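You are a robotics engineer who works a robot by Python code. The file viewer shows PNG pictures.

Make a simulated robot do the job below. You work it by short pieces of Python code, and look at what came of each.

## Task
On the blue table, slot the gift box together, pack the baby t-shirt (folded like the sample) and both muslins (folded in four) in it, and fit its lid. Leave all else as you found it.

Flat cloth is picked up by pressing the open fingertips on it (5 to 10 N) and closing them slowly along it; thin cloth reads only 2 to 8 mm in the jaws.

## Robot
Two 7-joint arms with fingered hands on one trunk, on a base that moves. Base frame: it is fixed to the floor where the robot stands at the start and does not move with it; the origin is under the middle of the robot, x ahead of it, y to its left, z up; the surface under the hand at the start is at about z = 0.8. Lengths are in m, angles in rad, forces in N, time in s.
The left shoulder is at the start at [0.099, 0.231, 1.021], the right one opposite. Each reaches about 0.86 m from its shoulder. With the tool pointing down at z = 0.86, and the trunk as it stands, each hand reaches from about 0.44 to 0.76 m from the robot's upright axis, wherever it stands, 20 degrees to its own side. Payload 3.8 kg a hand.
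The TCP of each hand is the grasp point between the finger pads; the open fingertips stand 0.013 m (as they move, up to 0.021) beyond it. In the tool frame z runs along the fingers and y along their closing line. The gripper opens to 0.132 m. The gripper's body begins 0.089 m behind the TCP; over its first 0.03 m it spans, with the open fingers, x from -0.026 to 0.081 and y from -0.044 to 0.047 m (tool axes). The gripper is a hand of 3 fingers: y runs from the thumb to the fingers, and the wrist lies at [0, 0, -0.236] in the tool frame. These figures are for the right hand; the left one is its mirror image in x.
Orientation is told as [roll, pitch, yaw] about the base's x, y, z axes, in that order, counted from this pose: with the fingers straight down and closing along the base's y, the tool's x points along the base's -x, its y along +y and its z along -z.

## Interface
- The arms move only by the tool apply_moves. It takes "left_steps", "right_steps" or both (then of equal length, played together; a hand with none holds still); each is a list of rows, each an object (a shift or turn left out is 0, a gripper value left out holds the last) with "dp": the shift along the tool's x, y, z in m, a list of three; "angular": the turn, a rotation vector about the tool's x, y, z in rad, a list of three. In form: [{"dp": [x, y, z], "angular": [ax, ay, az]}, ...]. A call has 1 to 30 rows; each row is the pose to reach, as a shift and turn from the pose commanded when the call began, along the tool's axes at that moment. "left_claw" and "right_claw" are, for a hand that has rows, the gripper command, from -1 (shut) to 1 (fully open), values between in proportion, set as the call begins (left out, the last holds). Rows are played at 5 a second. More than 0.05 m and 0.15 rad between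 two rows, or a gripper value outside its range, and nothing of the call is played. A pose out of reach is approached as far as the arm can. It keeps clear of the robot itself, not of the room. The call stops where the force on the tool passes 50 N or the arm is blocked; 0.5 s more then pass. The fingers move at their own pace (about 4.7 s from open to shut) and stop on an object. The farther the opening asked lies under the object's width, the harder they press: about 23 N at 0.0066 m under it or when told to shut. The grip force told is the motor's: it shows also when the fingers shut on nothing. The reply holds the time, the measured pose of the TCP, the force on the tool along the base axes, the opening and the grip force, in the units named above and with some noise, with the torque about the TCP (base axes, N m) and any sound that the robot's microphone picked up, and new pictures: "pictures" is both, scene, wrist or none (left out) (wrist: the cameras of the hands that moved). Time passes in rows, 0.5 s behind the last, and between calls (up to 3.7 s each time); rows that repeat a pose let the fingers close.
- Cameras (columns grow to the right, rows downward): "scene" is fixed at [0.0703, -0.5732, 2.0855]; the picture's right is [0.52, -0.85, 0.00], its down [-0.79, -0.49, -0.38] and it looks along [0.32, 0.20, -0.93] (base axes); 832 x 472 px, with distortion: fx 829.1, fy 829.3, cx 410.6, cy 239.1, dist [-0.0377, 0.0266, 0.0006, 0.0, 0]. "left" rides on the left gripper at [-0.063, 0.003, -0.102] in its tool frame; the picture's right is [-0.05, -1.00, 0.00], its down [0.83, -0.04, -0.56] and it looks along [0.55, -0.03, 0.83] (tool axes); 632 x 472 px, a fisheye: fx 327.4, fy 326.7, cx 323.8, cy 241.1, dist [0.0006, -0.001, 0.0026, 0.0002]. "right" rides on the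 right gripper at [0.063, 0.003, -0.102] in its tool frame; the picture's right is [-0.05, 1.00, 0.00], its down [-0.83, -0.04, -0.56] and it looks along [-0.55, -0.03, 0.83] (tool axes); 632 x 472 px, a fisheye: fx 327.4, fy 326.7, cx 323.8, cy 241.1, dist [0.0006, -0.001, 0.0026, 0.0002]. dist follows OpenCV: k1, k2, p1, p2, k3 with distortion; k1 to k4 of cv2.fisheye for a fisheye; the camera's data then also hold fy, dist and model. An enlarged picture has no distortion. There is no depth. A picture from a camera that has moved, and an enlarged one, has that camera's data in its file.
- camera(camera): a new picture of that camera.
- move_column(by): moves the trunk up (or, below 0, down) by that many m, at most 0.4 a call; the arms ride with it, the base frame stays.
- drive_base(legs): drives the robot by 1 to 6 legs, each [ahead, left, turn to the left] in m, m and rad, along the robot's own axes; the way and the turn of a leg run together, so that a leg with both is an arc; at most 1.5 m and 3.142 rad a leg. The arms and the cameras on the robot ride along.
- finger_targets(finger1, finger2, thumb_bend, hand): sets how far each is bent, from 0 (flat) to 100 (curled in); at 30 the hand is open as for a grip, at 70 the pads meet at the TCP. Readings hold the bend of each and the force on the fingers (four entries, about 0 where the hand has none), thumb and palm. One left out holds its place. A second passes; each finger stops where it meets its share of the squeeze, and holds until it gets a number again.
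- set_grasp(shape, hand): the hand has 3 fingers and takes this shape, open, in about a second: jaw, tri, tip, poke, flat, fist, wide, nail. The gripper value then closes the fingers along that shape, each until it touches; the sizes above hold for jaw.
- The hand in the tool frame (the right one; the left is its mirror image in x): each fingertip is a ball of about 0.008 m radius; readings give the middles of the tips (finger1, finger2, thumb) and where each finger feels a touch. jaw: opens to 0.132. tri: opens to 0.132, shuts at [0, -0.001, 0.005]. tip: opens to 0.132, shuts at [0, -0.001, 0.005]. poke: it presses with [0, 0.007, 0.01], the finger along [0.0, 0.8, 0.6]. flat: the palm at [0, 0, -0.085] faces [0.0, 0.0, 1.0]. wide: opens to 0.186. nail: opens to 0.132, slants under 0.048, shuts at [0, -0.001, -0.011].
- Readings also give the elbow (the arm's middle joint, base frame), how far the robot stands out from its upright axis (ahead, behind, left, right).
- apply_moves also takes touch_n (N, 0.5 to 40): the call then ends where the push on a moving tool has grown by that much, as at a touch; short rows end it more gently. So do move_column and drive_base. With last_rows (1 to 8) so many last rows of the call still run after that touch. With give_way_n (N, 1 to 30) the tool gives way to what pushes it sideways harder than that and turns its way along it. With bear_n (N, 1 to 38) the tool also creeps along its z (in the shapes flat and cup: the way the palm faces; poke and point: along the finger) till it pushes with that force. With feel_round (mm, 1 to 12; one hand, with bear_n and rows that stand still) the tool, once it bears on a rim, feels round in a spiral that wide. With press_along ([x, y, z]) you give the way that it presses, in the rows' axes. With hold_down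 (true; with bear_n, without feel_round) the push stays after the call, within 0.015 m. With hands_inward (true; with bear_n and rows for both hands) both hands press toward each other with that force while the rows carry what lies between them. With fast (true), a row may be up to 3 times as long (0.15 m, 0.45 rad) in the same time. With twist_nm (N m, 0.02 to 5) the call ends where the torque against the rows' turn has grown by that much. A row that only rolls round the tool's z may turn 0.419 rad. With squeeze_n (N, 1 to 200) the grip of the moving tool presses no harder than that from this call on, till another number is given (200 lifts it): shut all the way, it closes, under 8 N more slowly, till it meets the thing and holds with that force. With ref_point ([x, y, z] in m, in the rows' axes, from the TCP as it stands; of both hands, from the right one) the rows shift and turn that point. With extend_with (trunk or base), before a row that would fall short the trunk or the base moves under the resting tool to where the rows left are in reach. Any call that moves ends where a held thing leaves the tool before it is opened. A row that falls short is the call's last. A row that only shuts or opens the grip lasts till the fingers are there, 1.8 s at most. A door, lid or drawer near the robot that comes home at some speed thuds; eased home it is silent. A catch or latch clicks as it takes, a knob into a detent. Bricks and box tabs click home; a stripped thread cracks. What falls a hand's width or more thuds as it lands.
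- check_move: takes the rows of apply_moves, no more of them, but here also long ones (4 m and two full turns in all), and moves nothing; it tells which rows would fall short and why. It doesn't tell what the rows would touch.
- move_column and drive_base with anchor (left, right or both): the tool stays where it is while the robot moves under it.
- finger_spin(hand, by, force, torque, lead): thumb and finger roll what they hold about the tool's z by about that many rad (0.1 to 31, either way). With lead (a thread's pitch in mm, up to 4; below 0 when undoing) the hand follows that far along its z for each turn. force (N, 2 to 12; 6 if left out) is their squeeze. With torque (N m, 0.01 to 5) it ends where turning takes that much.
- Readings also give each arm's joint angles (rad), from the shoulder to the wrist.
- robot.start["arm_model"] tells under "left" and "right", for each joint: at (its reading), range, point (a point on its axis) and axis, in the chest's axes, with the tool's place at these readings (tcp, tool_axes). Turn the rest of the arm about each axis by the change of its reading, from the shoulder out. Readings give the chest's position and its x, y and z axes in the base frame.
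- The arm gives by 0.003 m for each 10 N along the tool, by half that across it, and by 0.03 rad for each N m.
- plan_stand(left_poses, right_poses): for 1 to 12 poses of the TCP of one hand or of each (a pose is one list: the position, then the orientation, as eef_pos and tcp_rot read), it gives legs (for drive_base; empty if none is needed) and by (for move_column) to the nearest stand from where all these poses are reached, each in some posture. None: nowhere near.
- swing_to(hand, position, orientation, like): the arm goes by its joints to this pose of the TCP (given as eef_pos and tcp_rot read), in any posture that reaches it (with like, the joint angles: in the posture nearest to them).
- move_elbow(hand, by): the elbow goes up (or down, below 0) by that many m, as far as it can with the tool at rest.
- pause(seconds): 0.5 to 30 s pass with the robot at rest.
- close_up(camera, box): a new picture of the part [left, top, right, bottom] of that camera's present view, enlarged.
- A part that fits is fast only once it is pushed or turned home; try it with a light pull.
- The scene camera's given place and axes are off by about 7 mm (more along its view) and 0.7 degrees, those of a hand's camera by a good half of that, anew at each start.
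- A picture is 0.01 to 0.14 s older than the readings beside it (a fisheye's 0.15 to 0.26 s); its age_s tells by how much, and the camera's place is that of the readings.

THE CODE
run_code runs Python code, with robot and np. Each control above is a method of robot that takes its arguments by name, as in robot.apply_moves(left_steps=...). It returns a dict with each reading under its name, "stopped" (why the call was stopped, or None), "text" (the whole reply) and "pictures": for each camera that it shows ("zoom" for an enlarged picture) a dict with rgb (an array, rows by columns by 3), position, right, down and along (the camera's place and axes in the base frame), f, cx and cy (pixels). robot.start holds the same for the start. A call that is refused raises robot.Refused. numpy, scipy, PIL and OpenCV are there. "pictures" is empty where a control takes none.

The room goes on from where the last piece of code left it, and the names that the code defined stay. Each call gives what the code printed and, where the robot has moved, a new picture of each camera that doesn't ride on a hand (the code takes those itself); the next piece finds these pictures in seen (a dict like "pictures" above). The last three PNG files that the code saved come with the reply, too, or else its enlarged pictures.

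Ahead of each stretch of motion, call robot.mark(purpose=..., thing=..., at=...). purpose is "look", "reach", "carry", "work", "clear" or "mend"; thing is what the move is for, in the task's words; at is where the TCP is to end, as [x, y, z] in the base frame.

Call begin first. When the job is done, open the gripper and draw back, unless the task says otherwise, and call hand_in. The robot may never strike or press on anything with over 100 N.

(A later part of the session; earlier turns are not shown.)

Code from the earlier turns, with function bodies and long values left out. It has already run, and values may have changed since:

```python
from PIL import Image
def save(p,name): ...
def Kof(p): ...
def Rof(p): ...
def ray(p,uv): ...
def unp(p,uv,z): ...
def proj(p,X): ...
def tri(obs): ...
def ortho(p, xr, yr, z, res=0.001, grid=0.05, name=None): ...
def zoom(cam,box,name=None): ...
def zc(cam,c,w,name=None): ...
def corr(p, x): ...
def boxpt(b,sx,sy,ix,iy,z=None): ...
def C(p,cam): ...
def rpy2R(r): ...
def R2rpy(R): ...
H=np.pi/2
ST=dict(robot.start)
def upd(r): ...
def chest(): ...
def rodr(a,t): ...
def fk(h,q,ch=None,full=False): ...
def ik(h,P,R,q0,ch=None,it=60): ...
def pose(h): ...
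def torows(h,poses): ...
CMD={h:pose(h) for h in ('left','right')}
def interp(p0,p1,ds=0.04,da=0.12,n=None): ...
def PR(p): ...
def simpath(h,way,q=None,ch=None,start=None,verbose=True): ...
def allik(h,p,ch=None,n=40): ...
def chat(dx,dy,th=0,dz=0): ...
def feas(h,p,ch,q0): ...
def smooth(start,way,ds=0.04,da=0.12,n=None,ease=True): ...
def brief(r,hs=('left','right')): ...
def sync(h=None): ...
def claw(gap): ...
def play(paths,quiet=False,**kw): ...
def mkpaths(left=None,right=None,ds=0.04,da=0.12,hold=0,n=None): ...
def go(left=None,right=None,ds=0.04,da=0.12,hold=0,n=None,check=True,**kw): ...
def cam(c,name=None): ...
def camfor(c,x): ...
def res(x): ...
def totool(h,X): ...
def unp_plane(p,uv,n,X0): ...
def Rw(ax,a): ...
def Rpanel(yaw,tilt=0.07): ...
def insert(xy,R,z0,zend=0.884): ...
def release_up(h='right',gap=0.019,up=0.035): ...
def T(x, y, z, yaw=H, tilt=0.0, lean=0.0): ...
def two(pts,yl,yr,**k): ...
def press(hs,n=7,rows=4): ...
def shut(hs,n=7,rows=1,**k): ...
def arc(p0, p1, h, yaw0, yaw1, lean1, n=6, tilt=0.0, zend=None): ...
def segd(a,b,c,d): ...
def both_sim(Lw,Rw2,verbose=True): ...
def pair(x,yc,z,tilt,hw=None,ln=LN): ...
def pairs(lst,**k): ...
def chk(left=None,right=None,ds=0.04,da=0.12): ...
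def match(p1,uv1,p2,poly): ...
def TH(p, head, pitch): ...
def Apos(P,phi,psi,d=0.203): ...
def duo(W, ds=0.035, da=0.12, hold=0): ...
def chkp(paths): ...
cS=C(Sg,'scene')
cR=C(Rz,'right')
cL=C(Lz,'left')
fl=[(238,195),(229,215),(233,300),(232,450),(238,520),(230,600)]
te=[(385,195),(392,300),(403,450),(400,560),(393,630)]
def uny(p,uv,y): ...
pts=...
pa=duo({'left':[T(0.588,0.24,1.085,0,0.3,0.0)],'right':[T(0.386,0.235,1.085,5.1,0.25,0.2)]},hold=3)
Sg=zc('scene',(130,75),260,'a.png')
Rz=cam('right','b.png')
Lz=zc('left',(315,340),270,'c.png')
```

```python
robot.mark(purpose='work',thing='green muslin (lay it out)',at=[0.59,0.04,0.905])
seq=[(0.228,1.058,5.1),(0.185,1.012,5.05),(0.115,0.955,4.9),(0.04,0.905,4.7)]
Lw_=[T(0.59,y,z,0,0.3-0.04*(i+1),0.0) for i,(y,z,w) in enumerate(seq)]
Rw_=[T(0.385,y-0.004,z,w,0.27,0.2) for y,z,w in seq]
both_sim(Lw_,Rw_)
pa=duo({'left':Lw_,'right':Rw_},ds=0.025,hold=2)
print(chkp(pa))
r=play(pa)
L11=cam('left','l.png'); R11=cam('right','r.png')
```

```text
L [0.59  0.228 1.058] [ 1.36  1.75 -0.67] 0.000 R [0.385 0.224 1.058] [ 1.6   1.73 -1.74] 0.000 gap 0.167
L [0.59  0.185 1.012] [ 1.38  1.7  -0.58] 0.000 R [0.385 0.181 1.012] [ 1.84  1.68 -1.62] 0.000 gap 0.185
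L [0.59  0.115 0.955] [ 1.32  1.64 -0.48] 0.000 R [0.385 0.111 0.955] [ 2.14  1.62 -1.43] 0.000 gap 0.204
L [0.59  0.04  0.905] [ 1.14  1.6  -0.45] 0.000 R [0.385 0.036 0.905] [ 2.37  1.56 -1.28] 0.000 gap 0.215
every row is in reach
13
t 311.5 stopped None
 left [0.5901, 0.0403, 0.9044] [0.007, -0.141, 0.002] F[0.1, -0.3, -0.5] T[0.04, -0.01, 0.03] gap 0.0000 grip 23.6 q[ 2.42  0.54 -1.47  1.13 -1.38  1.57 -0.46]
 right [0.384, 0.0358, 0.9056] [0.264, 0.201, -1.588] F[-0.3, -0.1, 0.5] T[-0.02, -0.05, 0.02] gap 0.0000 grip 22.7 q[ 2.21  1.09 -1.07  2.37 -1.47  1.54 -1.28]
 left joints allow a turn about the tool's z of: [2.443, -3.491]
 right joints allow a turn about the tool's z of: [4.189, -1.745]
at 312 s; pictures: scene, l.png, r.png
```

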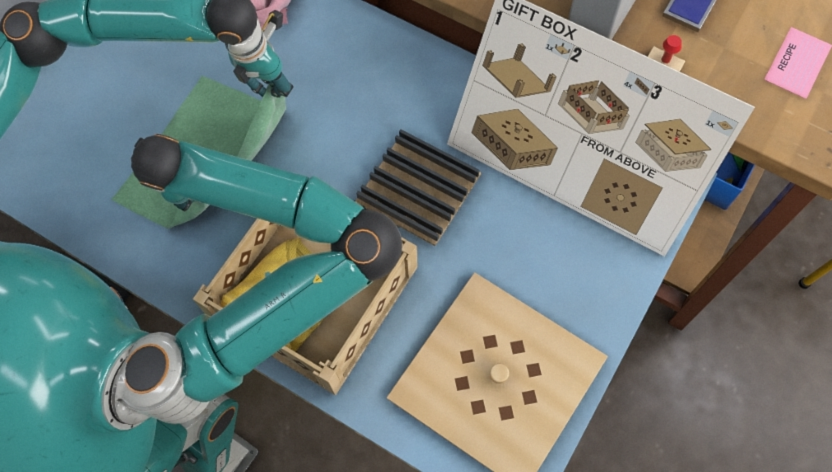

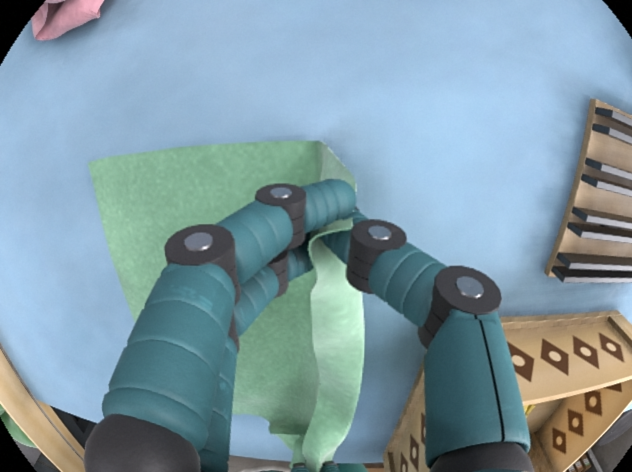

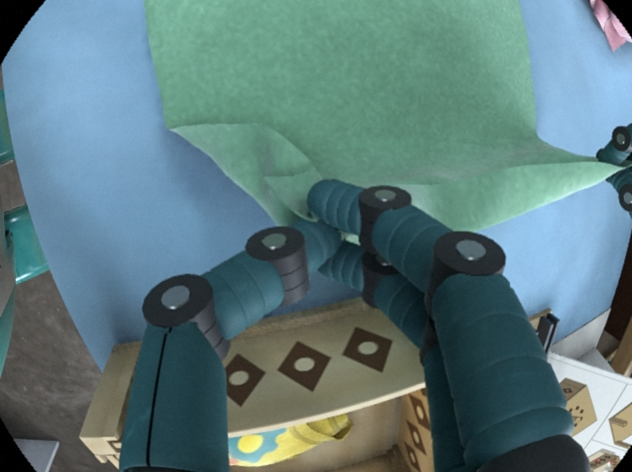

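```python
Sg=zc('scene',(200,150),260,'a.png'); cS=C(Sg,'scene')
o1=ortho(cS,(0.25,0.7),(-0.05,0.35),0.805,res=0.0007)
o2=ortho(C(L11,'left'),(0.25,0.7),(-0.05,0.35),0.805,res=0.0007)
o3=ortho(C(R11,'right'),(0.25,0.7),(-0.05,0.35),0.805,res=0.0007)
Image.fromarray(np.hstack([o1,o2,o3])).save('b.png')
Rz=zc('right',(300,170),280,'c.png')
```

```text
at 312 s; pictures: a.png, b.png, c.png
```

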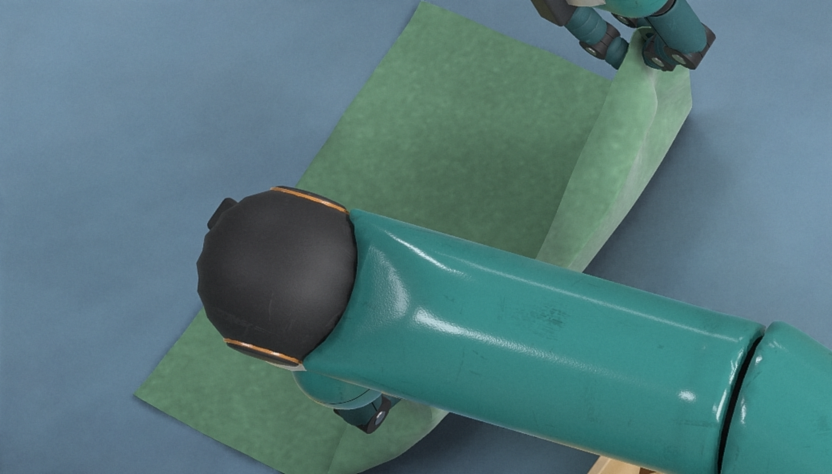

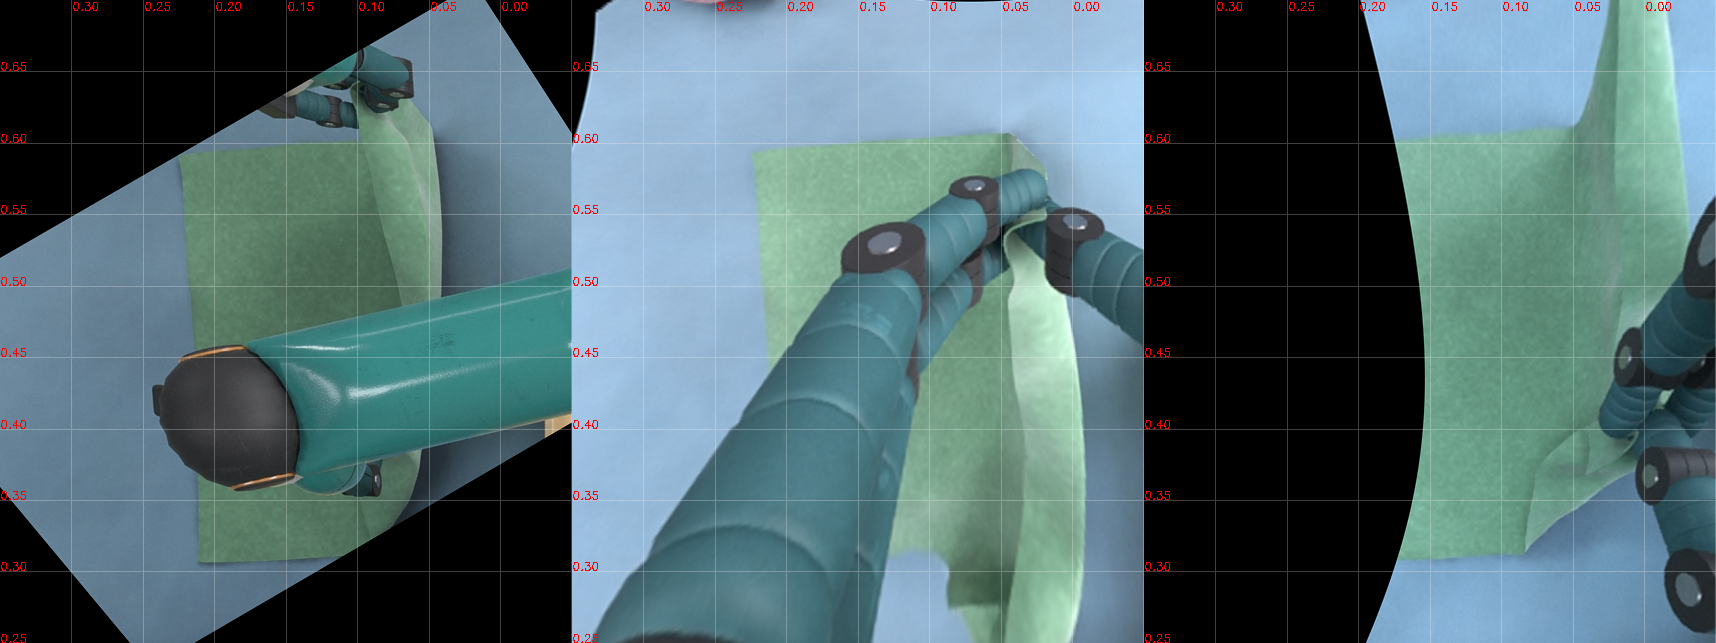

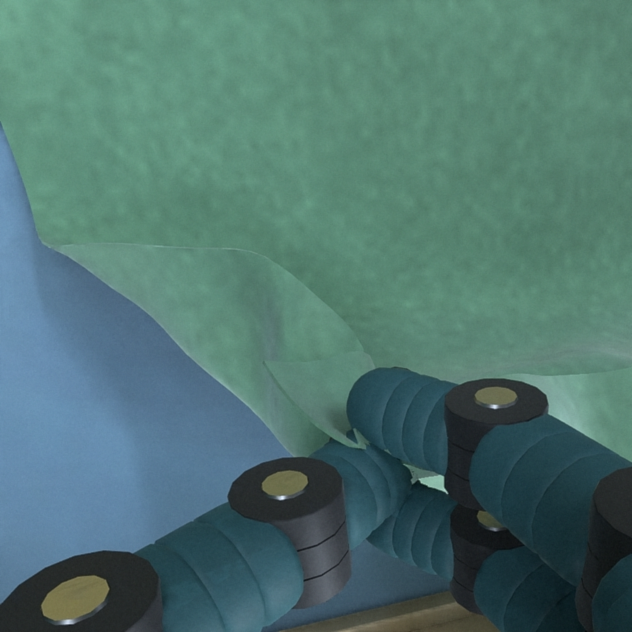

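```python
robot.mark(purpose='work',thing='green muslin (fold in half)',at=[0.58,0.2,0.838])
Lw_=[T(0.589,0.09,0.915,0,0.12,-0.1),T(0.586,0.14,0.90,0,0.1,-0.25),T(0.583,0.182,0.868,0,0.08,-0.42),T(0.581,0.201,0.840,0,0.05,-0.55)]
Rw_=[T(0.381,0.072,0.897,4.9,0.15,0.25),T(0.378,0.11,0.882,5.1,0.03,0.32),T(0.374,0.145,0.856,5.3,-0.1,0.38),T(0.372,0.160,0.834,5.4,-0.18,0.4)]
both_sim(Lw_,Rw_)
pa=duo({'left':Lw_,'right':Rw_},ds=0.02,hold=2)
print(chkp(pa),np.round([np.linalg.norm(a[0]-b[0]) for a,b in zip(pa['left'],pa['right'])],3))
r=play(pa)
L12=cam('left','l.png'); R12=cam('right','r.png'); Sg=zc('scene',(190,140),260,'a.png')
```

```text
L [0.589 0.09  0.915] [ 1.32  1.52 -0.47] 0.000 R [0.381 0.072 0.897] [ 2.26  1.5  -1.51] 0.000 gap 0.218
L [0.586 0.14  0.9  ] [ 1.49  1.41 -0.53] 0.000 R [0.378 0.11  0.882] [ 2.16  1.45 -1.76] 0.000 gap 0.220
L [0.583 0.182 0.868] [ 1.59  1.27 -0.65] 0.000 R [0.374 0.145 0.856] [ 2.06  1.4  -2.04] 0.000 gap 0.223
L [0.581 0.201 0.84 ] [ 1.59  1.17 -0.8 ] 0.000 R [0.372 0.16  0.834] [ 1.99  1.38 -2.2 ] 0.000 gap 0.228
every row is in reach
12 [0.207 0.209 0.21  0.211 0.211 0.211 0.212 0.212 0.213 0.213 0.213 0.213]
t 314.1 stopped None
 left [0.5812, 0.2018, 0.8401] [-0.55, -0.047, 0.032] F[-0.3, -0.4, -0.4] T[0.01, 0.01, 0.05] gap 0.0000 grip 22.9 q[ 1.96  1.22 -1.26  1.6  -1.13  1.14 -0.8 ]
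 right [0.3719, 0.1592, 0.8342] [0.133, 0.417, -0.822] F[-0.2, -0.2, 0.1] T[0.0, -0.09, -0.1] gap 0.0000 grip 23.0 q[ 1.96  0.77 -1.09  1.99 -1.4   1.33 -2.21]
 left joints allow a turn about the tool's z of: [2.269, -4.363]
 right joints allow a turn about the tool's z of: [6.109, -0.698]
at 314 s; pictures: scene, l.png, r.png, a.png
```

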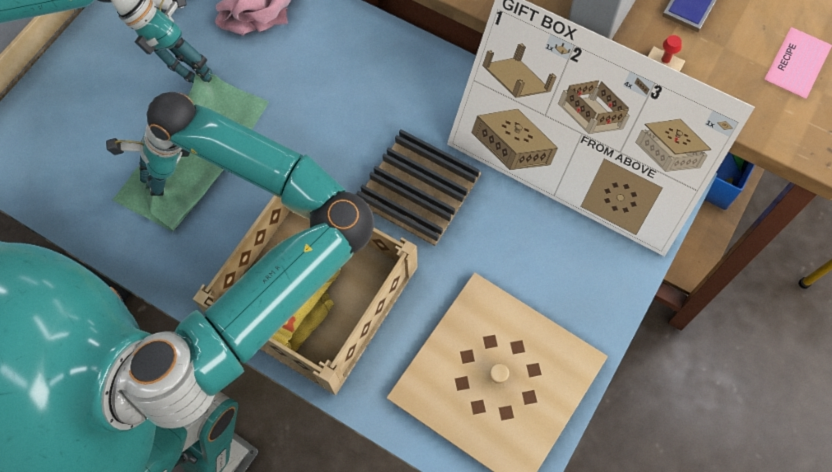

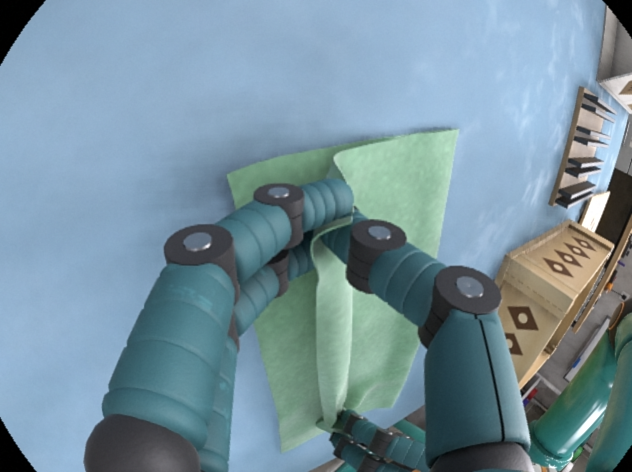

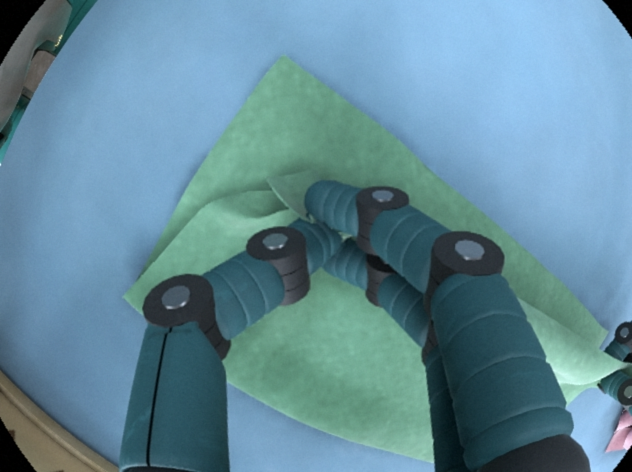

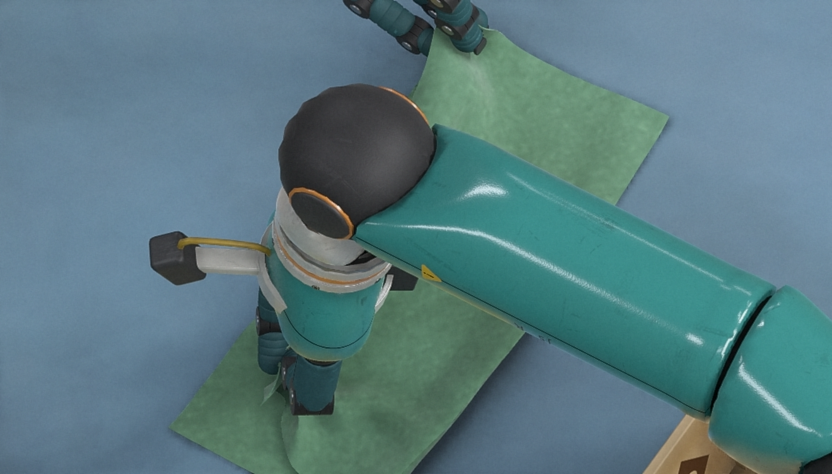

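```python
def oview(pics,xr,yr,z=0.807,res=0.0007,name='b.png'):
    ims=[ortho(p,xr,yr,z,res=res) for p in pics]; Image.fromarray(np.hstack(ims)).save(name)
S=cam('scene')
oview([C(S,'scene'),C(L12,'left'),C(R12,'right')],(0.27,0.65),(0.0,0.28))
Rz=zc('right',(280,220),240,'c.png'); Lz=zc('left',(330,380),180,'a.png')
```

```text
at 314 s; pictures: b.png, c.png, a.png
```

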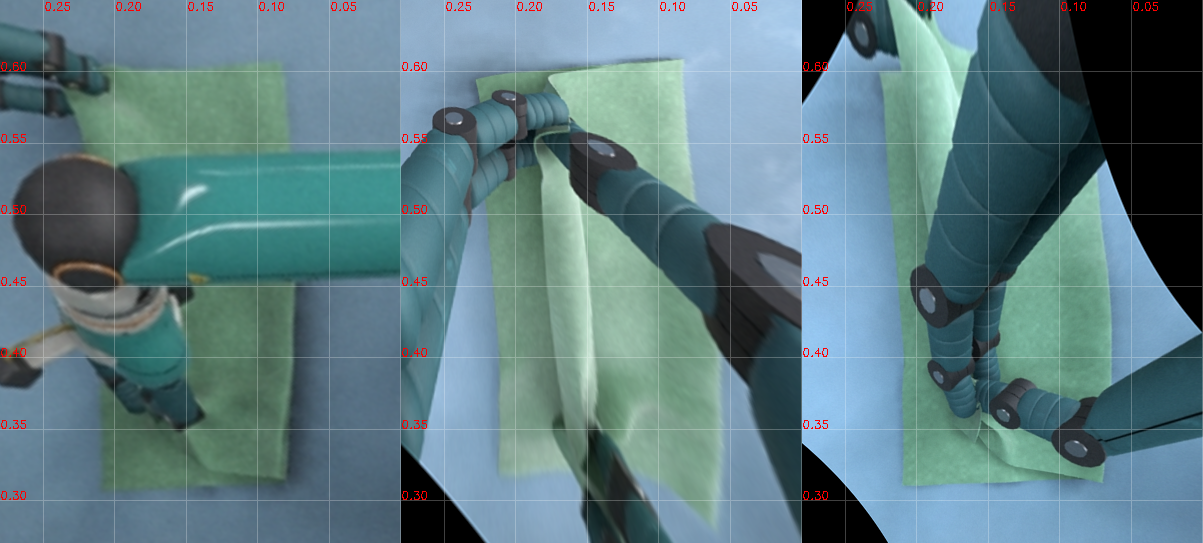

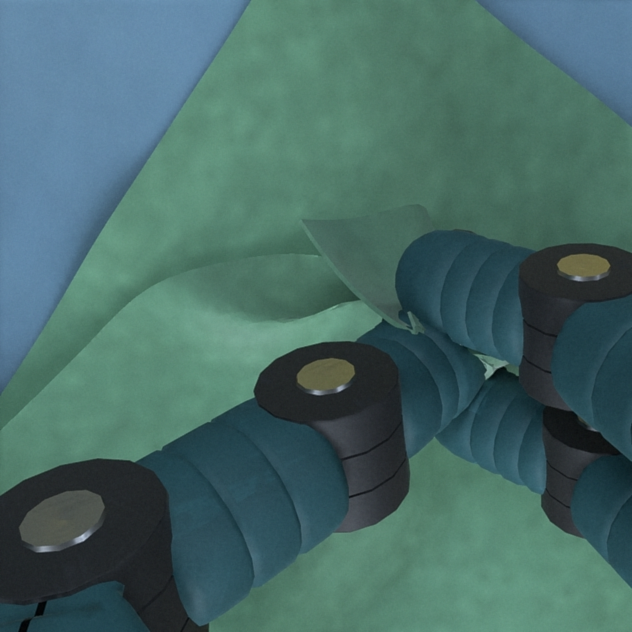

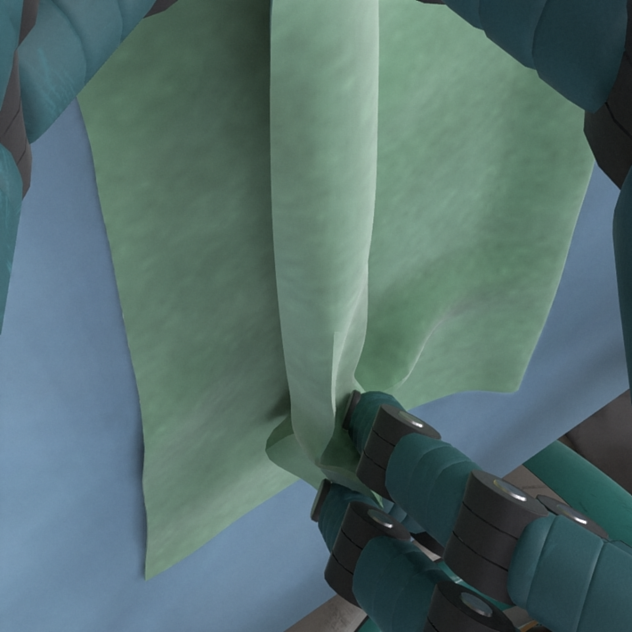

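```python
robot.mark(purpose='clear',thing='green muslin',at=[0.57,0.26,0.93])
r=play({'left':[CMD['left']]*6,'right':[CMD['right']]*6},left_claw=claw(0.036),right_claw=claw(0.04))
pa=duo({'left':[T(0.581,0.228,0.866,0,0.05,-0.55),T(0.56,0.26,0.93,0.5,0.05,-0.4)],'right':[T(0.372,0.156,0.865,5.4,-0.15,0.38),T(0.385,0.11,0.94,4.9,-0.1,0.3)]},hold=2)
print(chkp(pa)); r=play(pa)
L13=cam('left','l.png'); R13=cam('right','r.png'); S=cam('scene')
oview([C(S,'scene'),C(L13,'left'),C(R13,'right')],(0.27,0.65),(0.0,0.28))
```

```text
t 316.0 stopped None
 left [0.5813, 0.2017, 0.84] [-0.55, -0.047, 0.032] F[0.1, -0.4, -0.3] T[0.01, 0.02, 0.01] gap 0.0366 grip 0.0 q[ 1.96  1.22 -1.26  1.6  -1.13  1.14 -0.8 ]
 right [0.3719, 0.1593, 0.8343] [0.133, 0.417, -0.82] F[-0.5, -0.2, 0.3] T[0.02, -0.08, -0.04] gap 0.0406 grip 0.1 q[ 1.96  0.77 -1.09  1.99 -1.4   1.33 -2.21]
 left joints allow a turn about the tool's z of: [2.269, -4.363]
 right joints allow a turn about the tool's z of: [6.109, -0.698]
8
t 317.9 stopped None
 left [0.5591, 0.2603, 0.93] [-0.37, 0.147, 0.487] F[0.1, -0.3, -0.5] T[0.0, 0.02, 0.0] gap 0.0366 grip 0.1 q[ 2.21  1.34 -1.32  1.6  -1.08  1.41 -0.28]
 right [0.3849, 0.1094, 0.9403] [-0.04, 0.316, -1.373] F[-0.2, -0.4, 0.2] T[0.04, -0.04, -0.02] gap 0.0406 grip 0.2 q[ 2.21  0.9  -1.03  1.96 -1.17  1.51 -1.71]
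 left joints allow a turn about the tool's z of: [2.793, -3.665]
 right joints allow a turn about the tool's z of: [5.061, -1.396]
at 318 s; pictures: scene, l.png, r.png, b.png
```

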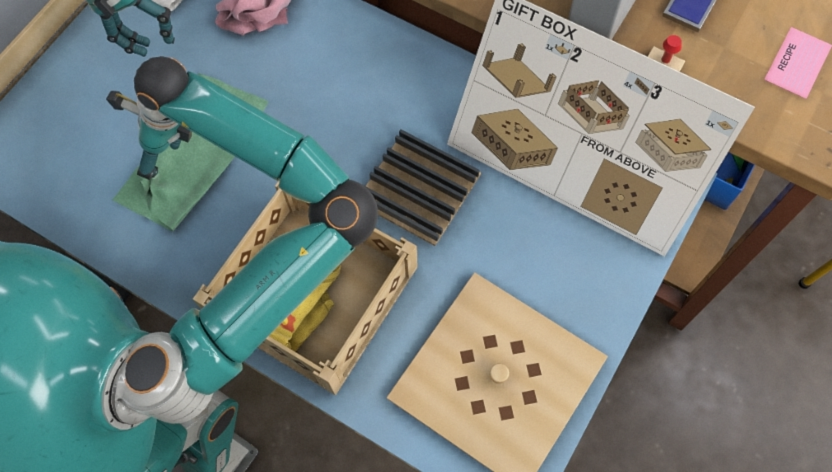

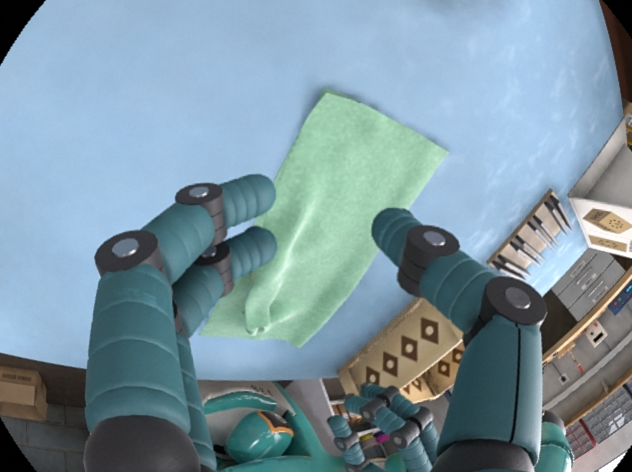

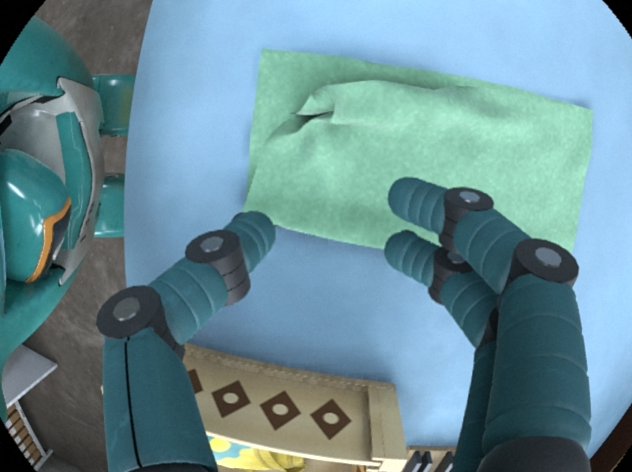

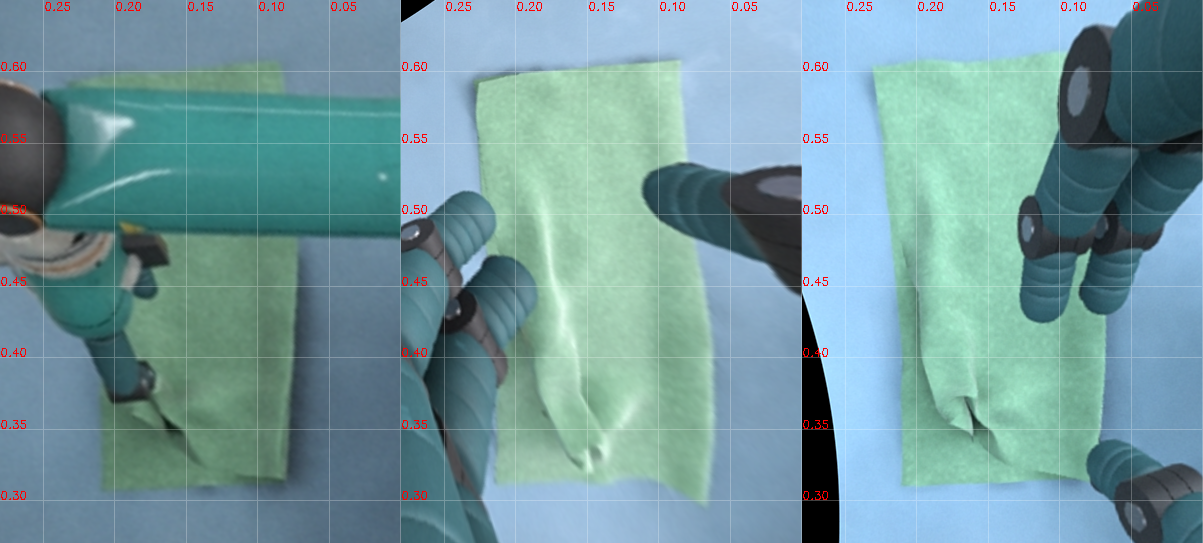

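```python
Rz=zc('right',(320,110),130,'a.png'); Lz=zc('left',(258,310),90,'b.png'); Sg=zc('scene',(145,195),110,'c.png')
```

```text
at 318 s; pictures: a.png, b.png, c.png
```

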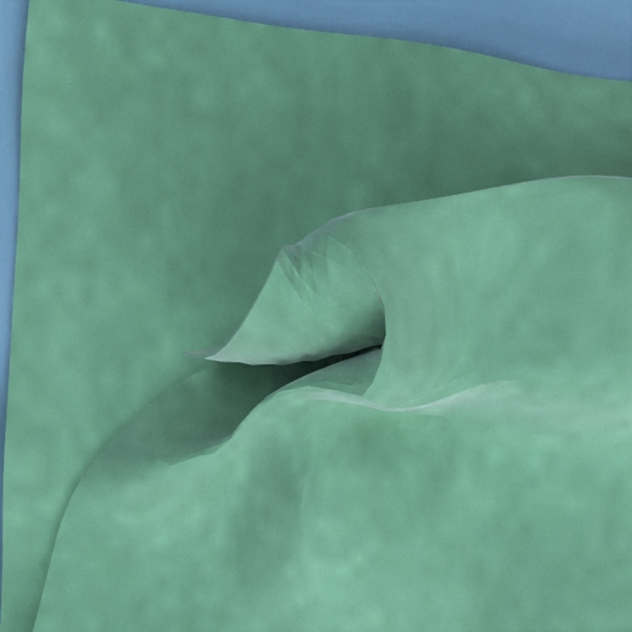

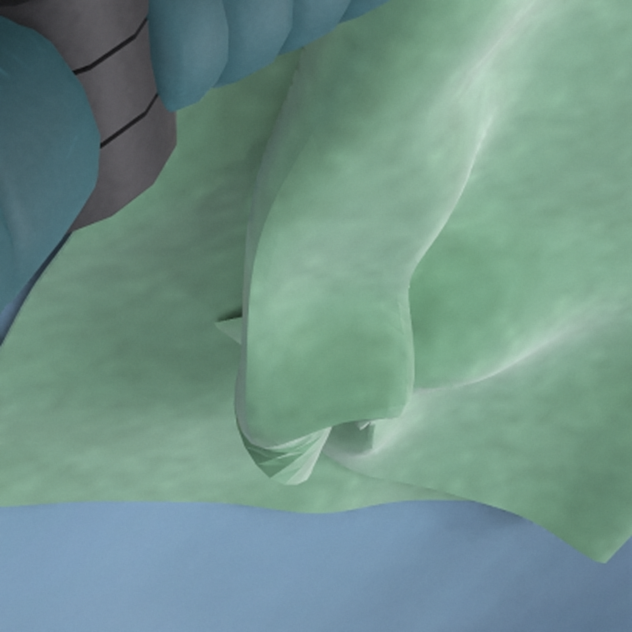

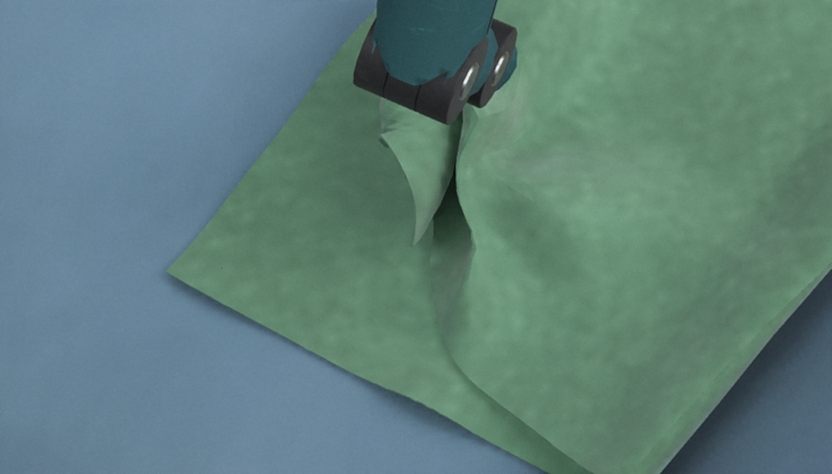

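```python
cS=C(Sg,'scene'); cR=C(Rz,'right'); cL=C(Lz,'left')
print('tip',tri([(cR,(188,352)),(cS,(415,246)),(cL,(215,322))]))
print('crest1',tri([(cR,(282,250)),(cS,(380,137))]),tri([(cR,(282,250)),(cL,(270,478))]),tri([(cR,(282,250)),(cL,(300,483))]))
print('crest2',tri([(cR,(360,212)),(cL,(245,430))]))
print('crest3',tri([(cR,(385,408)),(cL,(405,412))]),tri([(cR,(385,345)),(cL,(335,425))]))
print('ridge',tri([(cR,(290,392)),(cS,(470,235))]))
print('B',tri([(cR,(30,-8)),(cS,(167,271))]), unp(cS,[(167,271)],0.805))
```

```text
tip (array([0.3414, 0.1671, 0.7928]), [0.005256162131106994, 0.003602314133366879, 0.003057244744498448])
crest1 (array([0.3562, 0.1764, 0.8234]), [0.0011176209571543882, 0.0011176209571543475]) (array([0.3576, 0.1749, 0.8336]), [0.0011419275631740255, 0.0011419275631741298]) (array([0.3591, 0.173 , 0.8366]), [0.0006332807257476612, 0.0006332807257476273])
crest2 (array([0.3674, 0.1824, 0.8319]), [0.0019297695845498213, 0.0019297695845497819])
crest3 (array([0.3746, 0.1576, 0.8322]), [0.0031060660684637835, 0.0031060660684637206]) (array([0.3723, 0.1673, 0.8326]), [0.004486962698265355, 0.004486962698265283])
ridge (array([0.3556, 0.1603, 0.7908]), [0.0029719287751183102, 0.002971928775118331])
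B (array([0.3082, 0.2117, 0.8005]), [0.0007465843799685113, 0.0007465843799686983]) [[0.307  0.2097 0.805 ]]
at 318 s; pictures: none, as the robot has not moved
```

```python
robot.mark(purpose='mend',thing='green muslin (bunched corner)',at=[0.35,0.171,0.821])
Lw_=[T(0.46,0.22,0.91,0.35,-0.05,-0.25),T(0.350,0.172,0.858,0.17,-0.15,-0.1)]
Rw_=[T(0.385,0.04,0.945,3.6,-0.1,0.33),T(0.37,0.01,0.935,2.2,-0.15,0.35)]
both_sim(Lw_,Rw_)
pa=duo({'left':Lw_,'right':Rw_},hold=1,da=0.135)
print(chkp(pa))
```

```text
L [0.46 0.22 0.91] [ 1.94  1.45 -0.11] 0.000 R [0.385 0.04  0.945] [ 2.08  1.44 -0.57] 0.000 gap 0.249
L [0.35  0.172 0.858] [2.23 1.41 0.13] 0.000 R [0.37  0.01  0.935] [2.15 1.35 0.71] 0.000 gap 0.212
every row is in reach
21
at 318 s; pictures: scene
```

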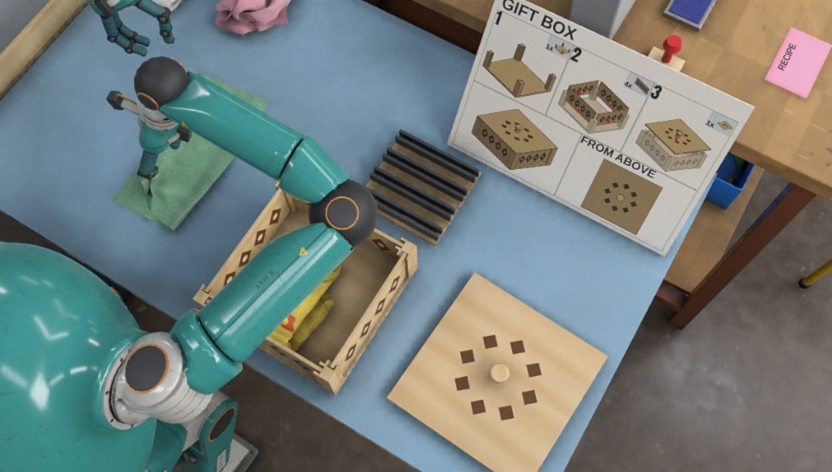

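```python
Lw_=[T(0.46,0.22,0.91,0.35,-0.05,-0.25),T(0.349,0.177,0.858,0.17,-0.15,-0.1)]
pa=duo({'left':Lw_,'right':Rw_},hold=1,da=0.135)
r=play(pa,left_claw=claw(0.018))
L14=zc('left',(325,200),220,'a.png'); R14=cam('right','r.png')
```

```text
t 322.5 stopped None
 left [0.3493, 0.1772, 0.8579] [-0.071, 0.167, 0.157] F[0.0, 0.0, -0.4] T[-0.02, 0.03, 0.01] gap 0.0165 grip 0.0 q[ 2.26  1.18 -1.36  2.24 -1.13  1.42  0.12]
 right [0.3697, 0.0096, 0.9353] [-0.094, -0.372, 2.241] F[-0.1, -0.3, 0.3] T[0.03, -0.02, -0.01] gap 0.0406 grip 0.1 q[ 2.35  1.34 -1.31  2.15 -0.92  1.32  0.69]
 left joints allow a turn about the tool's z of: [3.316, -3.142]
 right joints allow a turn about the tool's z of: [2.618, -4.014]
at 323 s; pictures: scene, a.png, r.png
```

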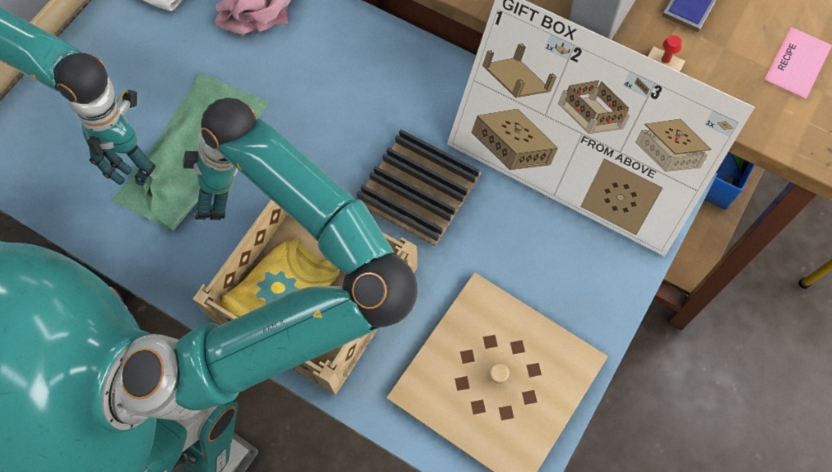

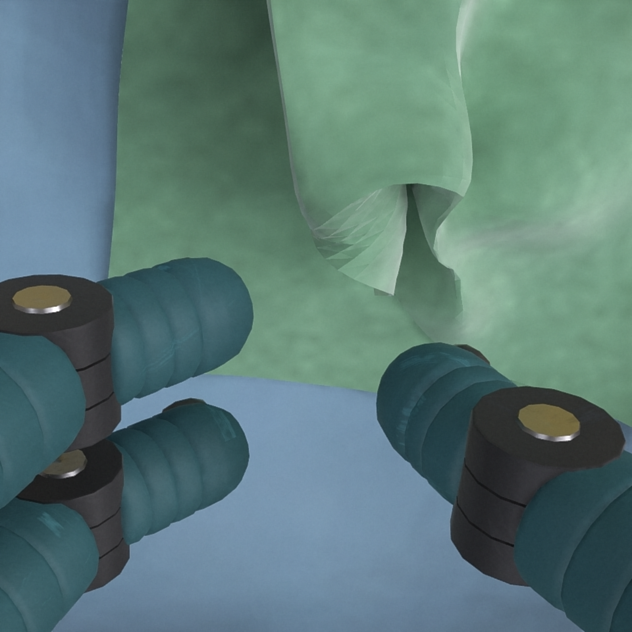

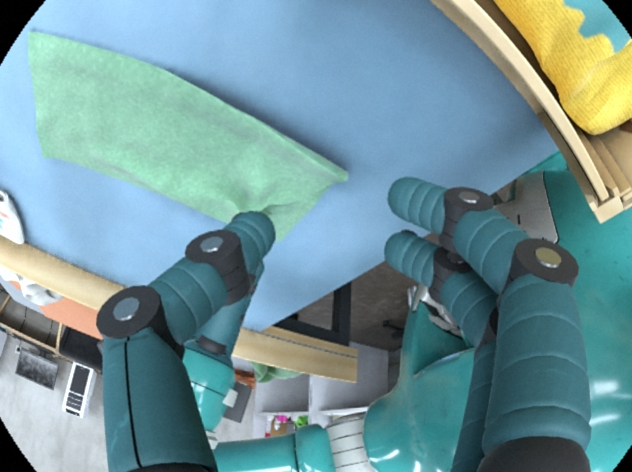

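```python
cL2=C(L14,'left')
print('tip',tri([(cL2,(393,292)),(cR,(208,358)),(cS,(415,246))]))
print('tip',tri([(cL2,(393,292)),(cL,(300,483))]))
print('tiplow',tri([(cL2,(375,290)),(cL,(215,322))]),tri([(cL2,(375,290)),(cR,(185,353))]))
print('crest',tri([(cL2,(320,250)),(cR,(282,250))]),tri([(cL2,(320,250)),(cL,(262,470))]))
print('junction',tri([(cL2,(407,186)),(cR,(385,345))]),tri([(cL2,(407,186)),(cL,(335,425))]))
print('ridge',tri([(cL2,(440,245)),(cR,(310,390))]),tri([(cL2,(460,290)),(cR,(235,435))]))
for z in (0.83,0.82):
    P,R=T(0.349,0.177,z,0.17,-0.15,-0.1); tips=np.array(ST['left_fingertips'])@R.T+P
    print(z,np.round(tips,3),proj(cL2,tips))
```

```text
tip (array([0.3423, 0.1587, 0.8143]), [0.0020888580295124384, 0.0043469354281972005, 0.002888513723082158])
tip (array([0.3467, 0.1623, 0.8264]), [0.001603093766789716, 0.0016030937667896776])
tiplow (array([0.3046, 0.1454, 0.7593]), [0.001592197910776687, 0.0015921979107767163]) (array([0.3424, 0.1606, 0.8166]), [0.0011607180978931812, 0.001160718097893168])
crest (array([0.3572, 0.1754, 0.8313]), [0.0013118232706401229, 0.0013118232706400767]) (array([0.3568, 0.1766, 0.8323]), [8.81268779892502e-05, 8.812687798928475e-05])
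junction (array([0.3733, 0.1654, 0.8354]), [0.002785800751615061, 0.0027858007516151045]) (array([0.3682, 0.1676, 0.8313]), [0.0018621770619370317, 0.0018621770619370718])
ridge (array([0.3637, 0.1574, 0.8338]), [0.00218277168513961, 0.0021827716851395684]) (array([0.353 , 0.1495, 0.8285]), [0.0018870711075483248, 0.0018870711075483072])
0.83 [[0.357 0.195 0.821]
 [0.334 0.191 0.826]
 [0.352 0.159 0.827]] [[206.6527 196.4221]
 [204.363  331.3701]
 [409.9783 276.4212]]
0.82 [[0.357 0.195 0.811]
 [0.334 0.191 0.816]
 [0.352 0.159 0.817]] [[208.1489 167.8166]
 [205.85   298.7574]
 [401.6979 245.0582]]
at 323 s; pictures: none, as the robot has not moved
```

```python
robot.mark(purpose='mend',thing='green muslin (smooth the corner out)',at=[0.312,0.22,0.818])
Lw_=[T(0.350,0.184,0.852,0.17,-0.15,0.05),T(0.350,0.184,0.848,0.17,-0.15,0.1)]
Rw_=[T(0.41,0.08,0.875,1.8,-0.12,0.38),T(0.425,0.108,0.826,H,-0.1,0.38)]
both_sim(Lw_,Rw_)
pa=duo({'left':Lw_,'right':Rw_}); chkp(pa); r=play(pa)
sync('right'); r=press(['right'],n=5)
r=go(left=[T(0.350,0.184,0.826,0.17,-0.15,0.1)],ds=0.008,hold=1)
L15=zc('left',(325,200),220,'a.png'); Sg=zc('scene',(145,195),110,'c.png')
```

```text
L [0.35  0.184 0.852] [2.2  1.51 0.18] 0.000 R [0.41  0.08  0.875] [2.03 1.14 1.12] 0.000 gap 0.145
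L [0.35  0.184 0.848] [2.19 1.53 0.21] 0.000 R [0.425 0.108 0.826] [1.97 1.03 1.38] 0.000 gap 0.128
every row is in reach
t 324.3 stopped None
 left [0.3503, 0.1837, 0.8487] [0.124, 0.131, 0.187] F[-0.2, -0.2, -0.5] T[0.03, -0.01, -0.01] gap 0.0165 grip 0.1 q[ 2.33  1.05 -1.44  2.18 -1.14  1.54  0.21]
 right [0.4242, 0.1078, 0.8257] [0.104, -0.377, 1.571] F[-0.3, -0.4, 0.5] T[0.03, -0.05, -0.02] gap 0.0406 grip 0.1 q[ 2.32  0.99 -1.58  1.97 -1.18  1.    1.36]
 left joints allow a turn about the tool's z of: [3.316, -3.142]
 right joints allow a turn about the tool's z of: [2.443, -4.363]
t 326.5 stopped None
 right [0.4241, 0.1111, 0.8181] [0.098, -0.377, 1.574] F[0.3, -2.1, 4.5] T[0.03, -0.2, -0.08] gap 0.0406 grip 0.1 q[ 2.31  0.97 -1.59  1.97 -1.2   0.99  1.37]
 right joints allow a turn about the tool's z of: [2.443, -4.363]
t 327.5 stopped None
 left [0.3497, 0.1836, 0.8266] [0.124, 0.132, 0.187] F[-0.1, -0.3, -0.3] T[0.03, 0.0, 0.0] gap 0.0165 grip 0.0 q[ 2.29  1.04 -1.47  2.2  -1.19  1.51  0.22]
 left joints allow a turn about the tool's z of: [3.316, -3.142]
at 327 s; pictures: scene, a.png, c.png
```

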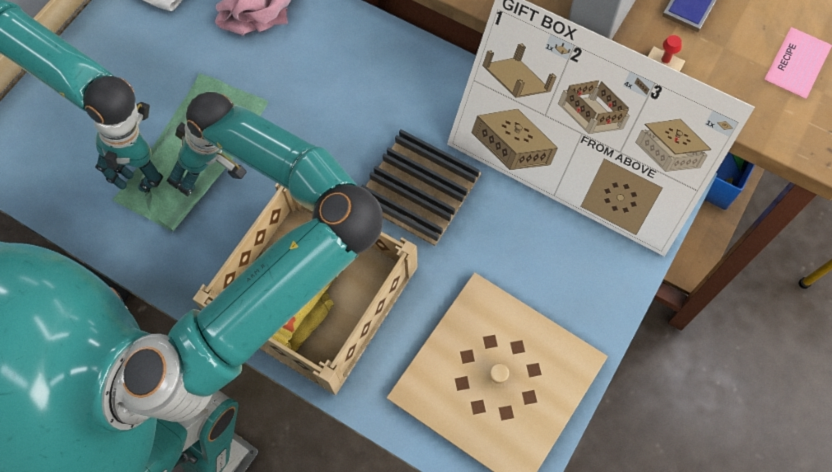

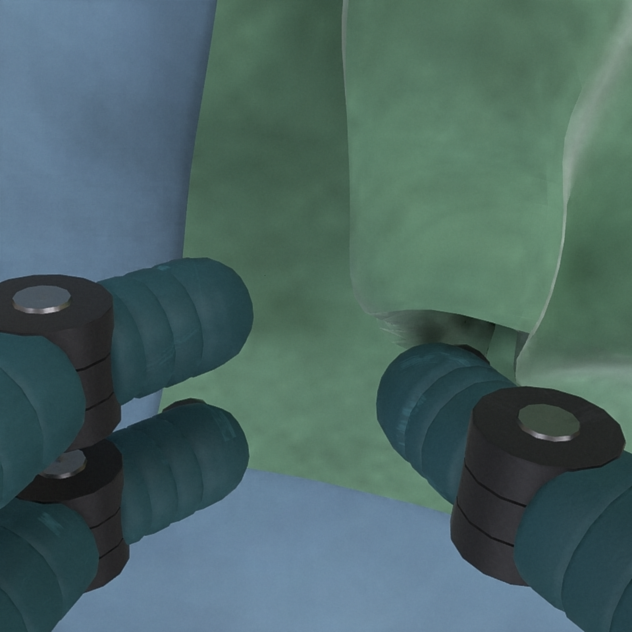

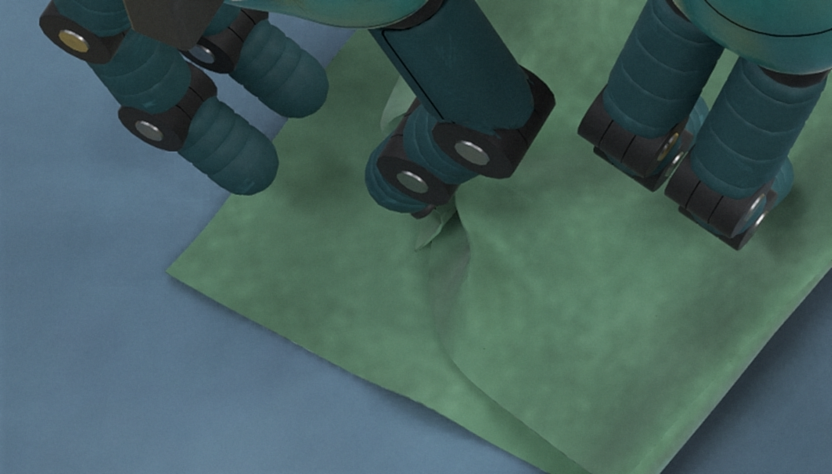

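```python
sync('left'); r=press(['left'],n=3,rows=3)
p=CMD['left'][0].copy(); R_=CMD['left'][1]
d=[(-0.005,0.002),(-0.011,0.006),(-0.017,0.011),(-0.022,0.016),(-0.027,0.021),(-0.031,0.026),(-0.034,0.030)]
r=play({'left':[(p+np.array([a,b,0]),R_) for a,b in d]},bear_n=3)
L15=zc('left',(325,200),220,'a.png'); Sg=zc('scene',(145,195),110,'c.png')
```

```text
t 330.3 stopped None
 left [0.3487, 0.1841, 0.8189] [0.12, 0.131, 0.187] F[0.2, -0.8, 2.8] T[-0.01, 0.0, 0.0] gap 0.0168 grip 0.1 q[ 2.27  1.04 -1.48  2.21 -1.22  1.49  0.23]
 left joints allow a turn about the tool's z of: [3.316, -3.142]
t 332.2 stopped None
 left [0.3149, 0.2143, 0.8193] [0.127, 0.133, 0.189] F[0.7, -1.0, 1.9] T[-0.03, -0.01, 0.01] gap 0.0162 grip 0.1 q[ 2.26  1.14 -1.46  2.37 -1.21  1.48  0.28]
 left joints allow a turn about the tool's z of: [3.316, -2.793]
at 332 s; pictures: scene, a.png, c.png
```

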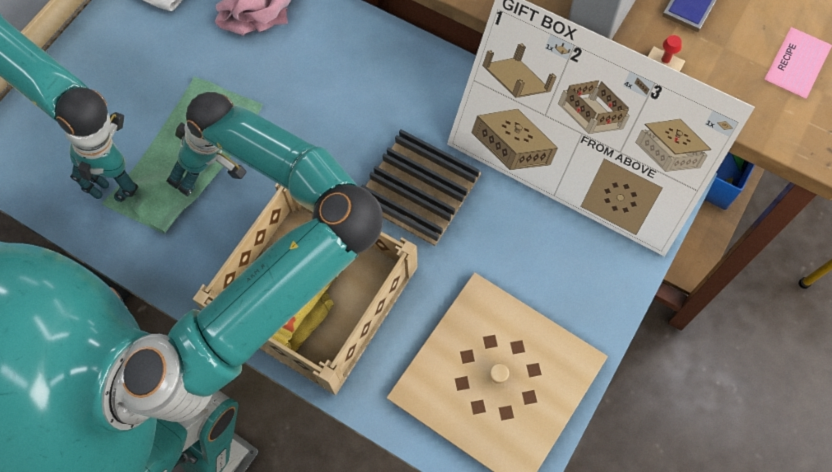

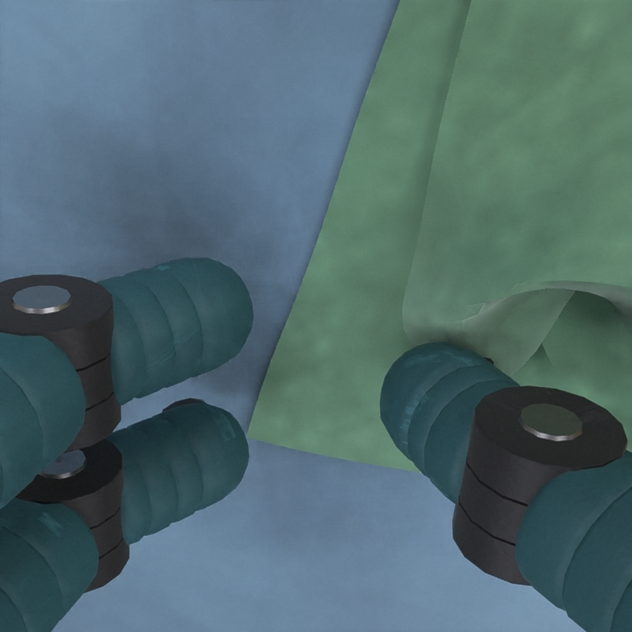

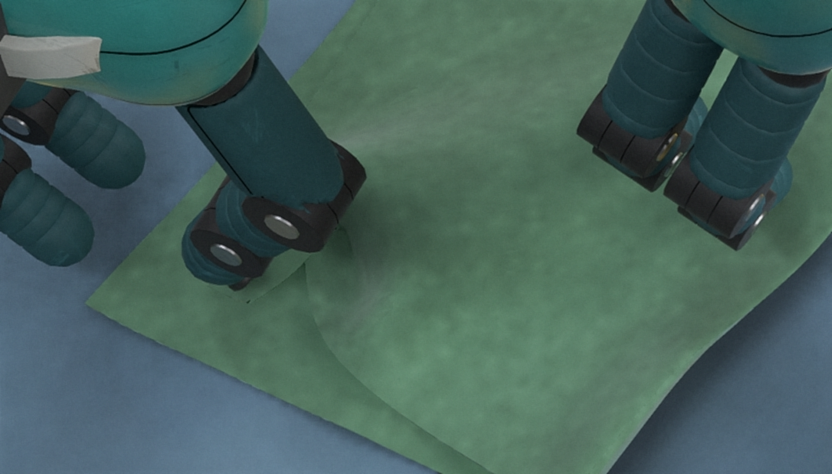

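```python
print(ST['right_force'],ST['right_eef_pos'],ST.get('right_touch'),ST['right_finger forces'])
cS=C(Sg,'scene'); cL2=C(L15,'left')
print('B',unp(cS,[(86,305)],0.805),unp(cL2,[(249,437)],0.805))
print('tip',unp(cS,[(248,302),(306,262),(315,330),(390,405)],0.808))
print('edge',unp(cL2,[(405,320),(430,170),(470,0)],0.812))
S=cam('scene'); L=cam('left'); R=cam('right')
oview([C(S,'scene'),C(L,'left'),C(R,'right')],(0.25,0.63),(0.02,0.30))
```

```text
[0.2, -1.1, 4.3] [0.4239, 0.1115, 0.8182] [None, None, [0.0047, -0.0325, 0.0138]] [0.1, 0.0, 0.1, 0.1, 4.1, 0.0]
B [[0.2907 0.2205 0.805 ]] [[0.2906 0.2225 0.805 ]]
tip [[0.3097 0.1866 0.808 ]
 [0.3246 0.1812 0.808 ]
 [0.312  0.1686 0.808 ]
 [0.3057 0.1419 0.808 ]]
edge [[0.3257 0.2053 0.812 ]
 [0.3472 0.2087 0.812 ]
 [0.3663 0.2106 0.812 ]]
at 332 s; pictures: b.png
```

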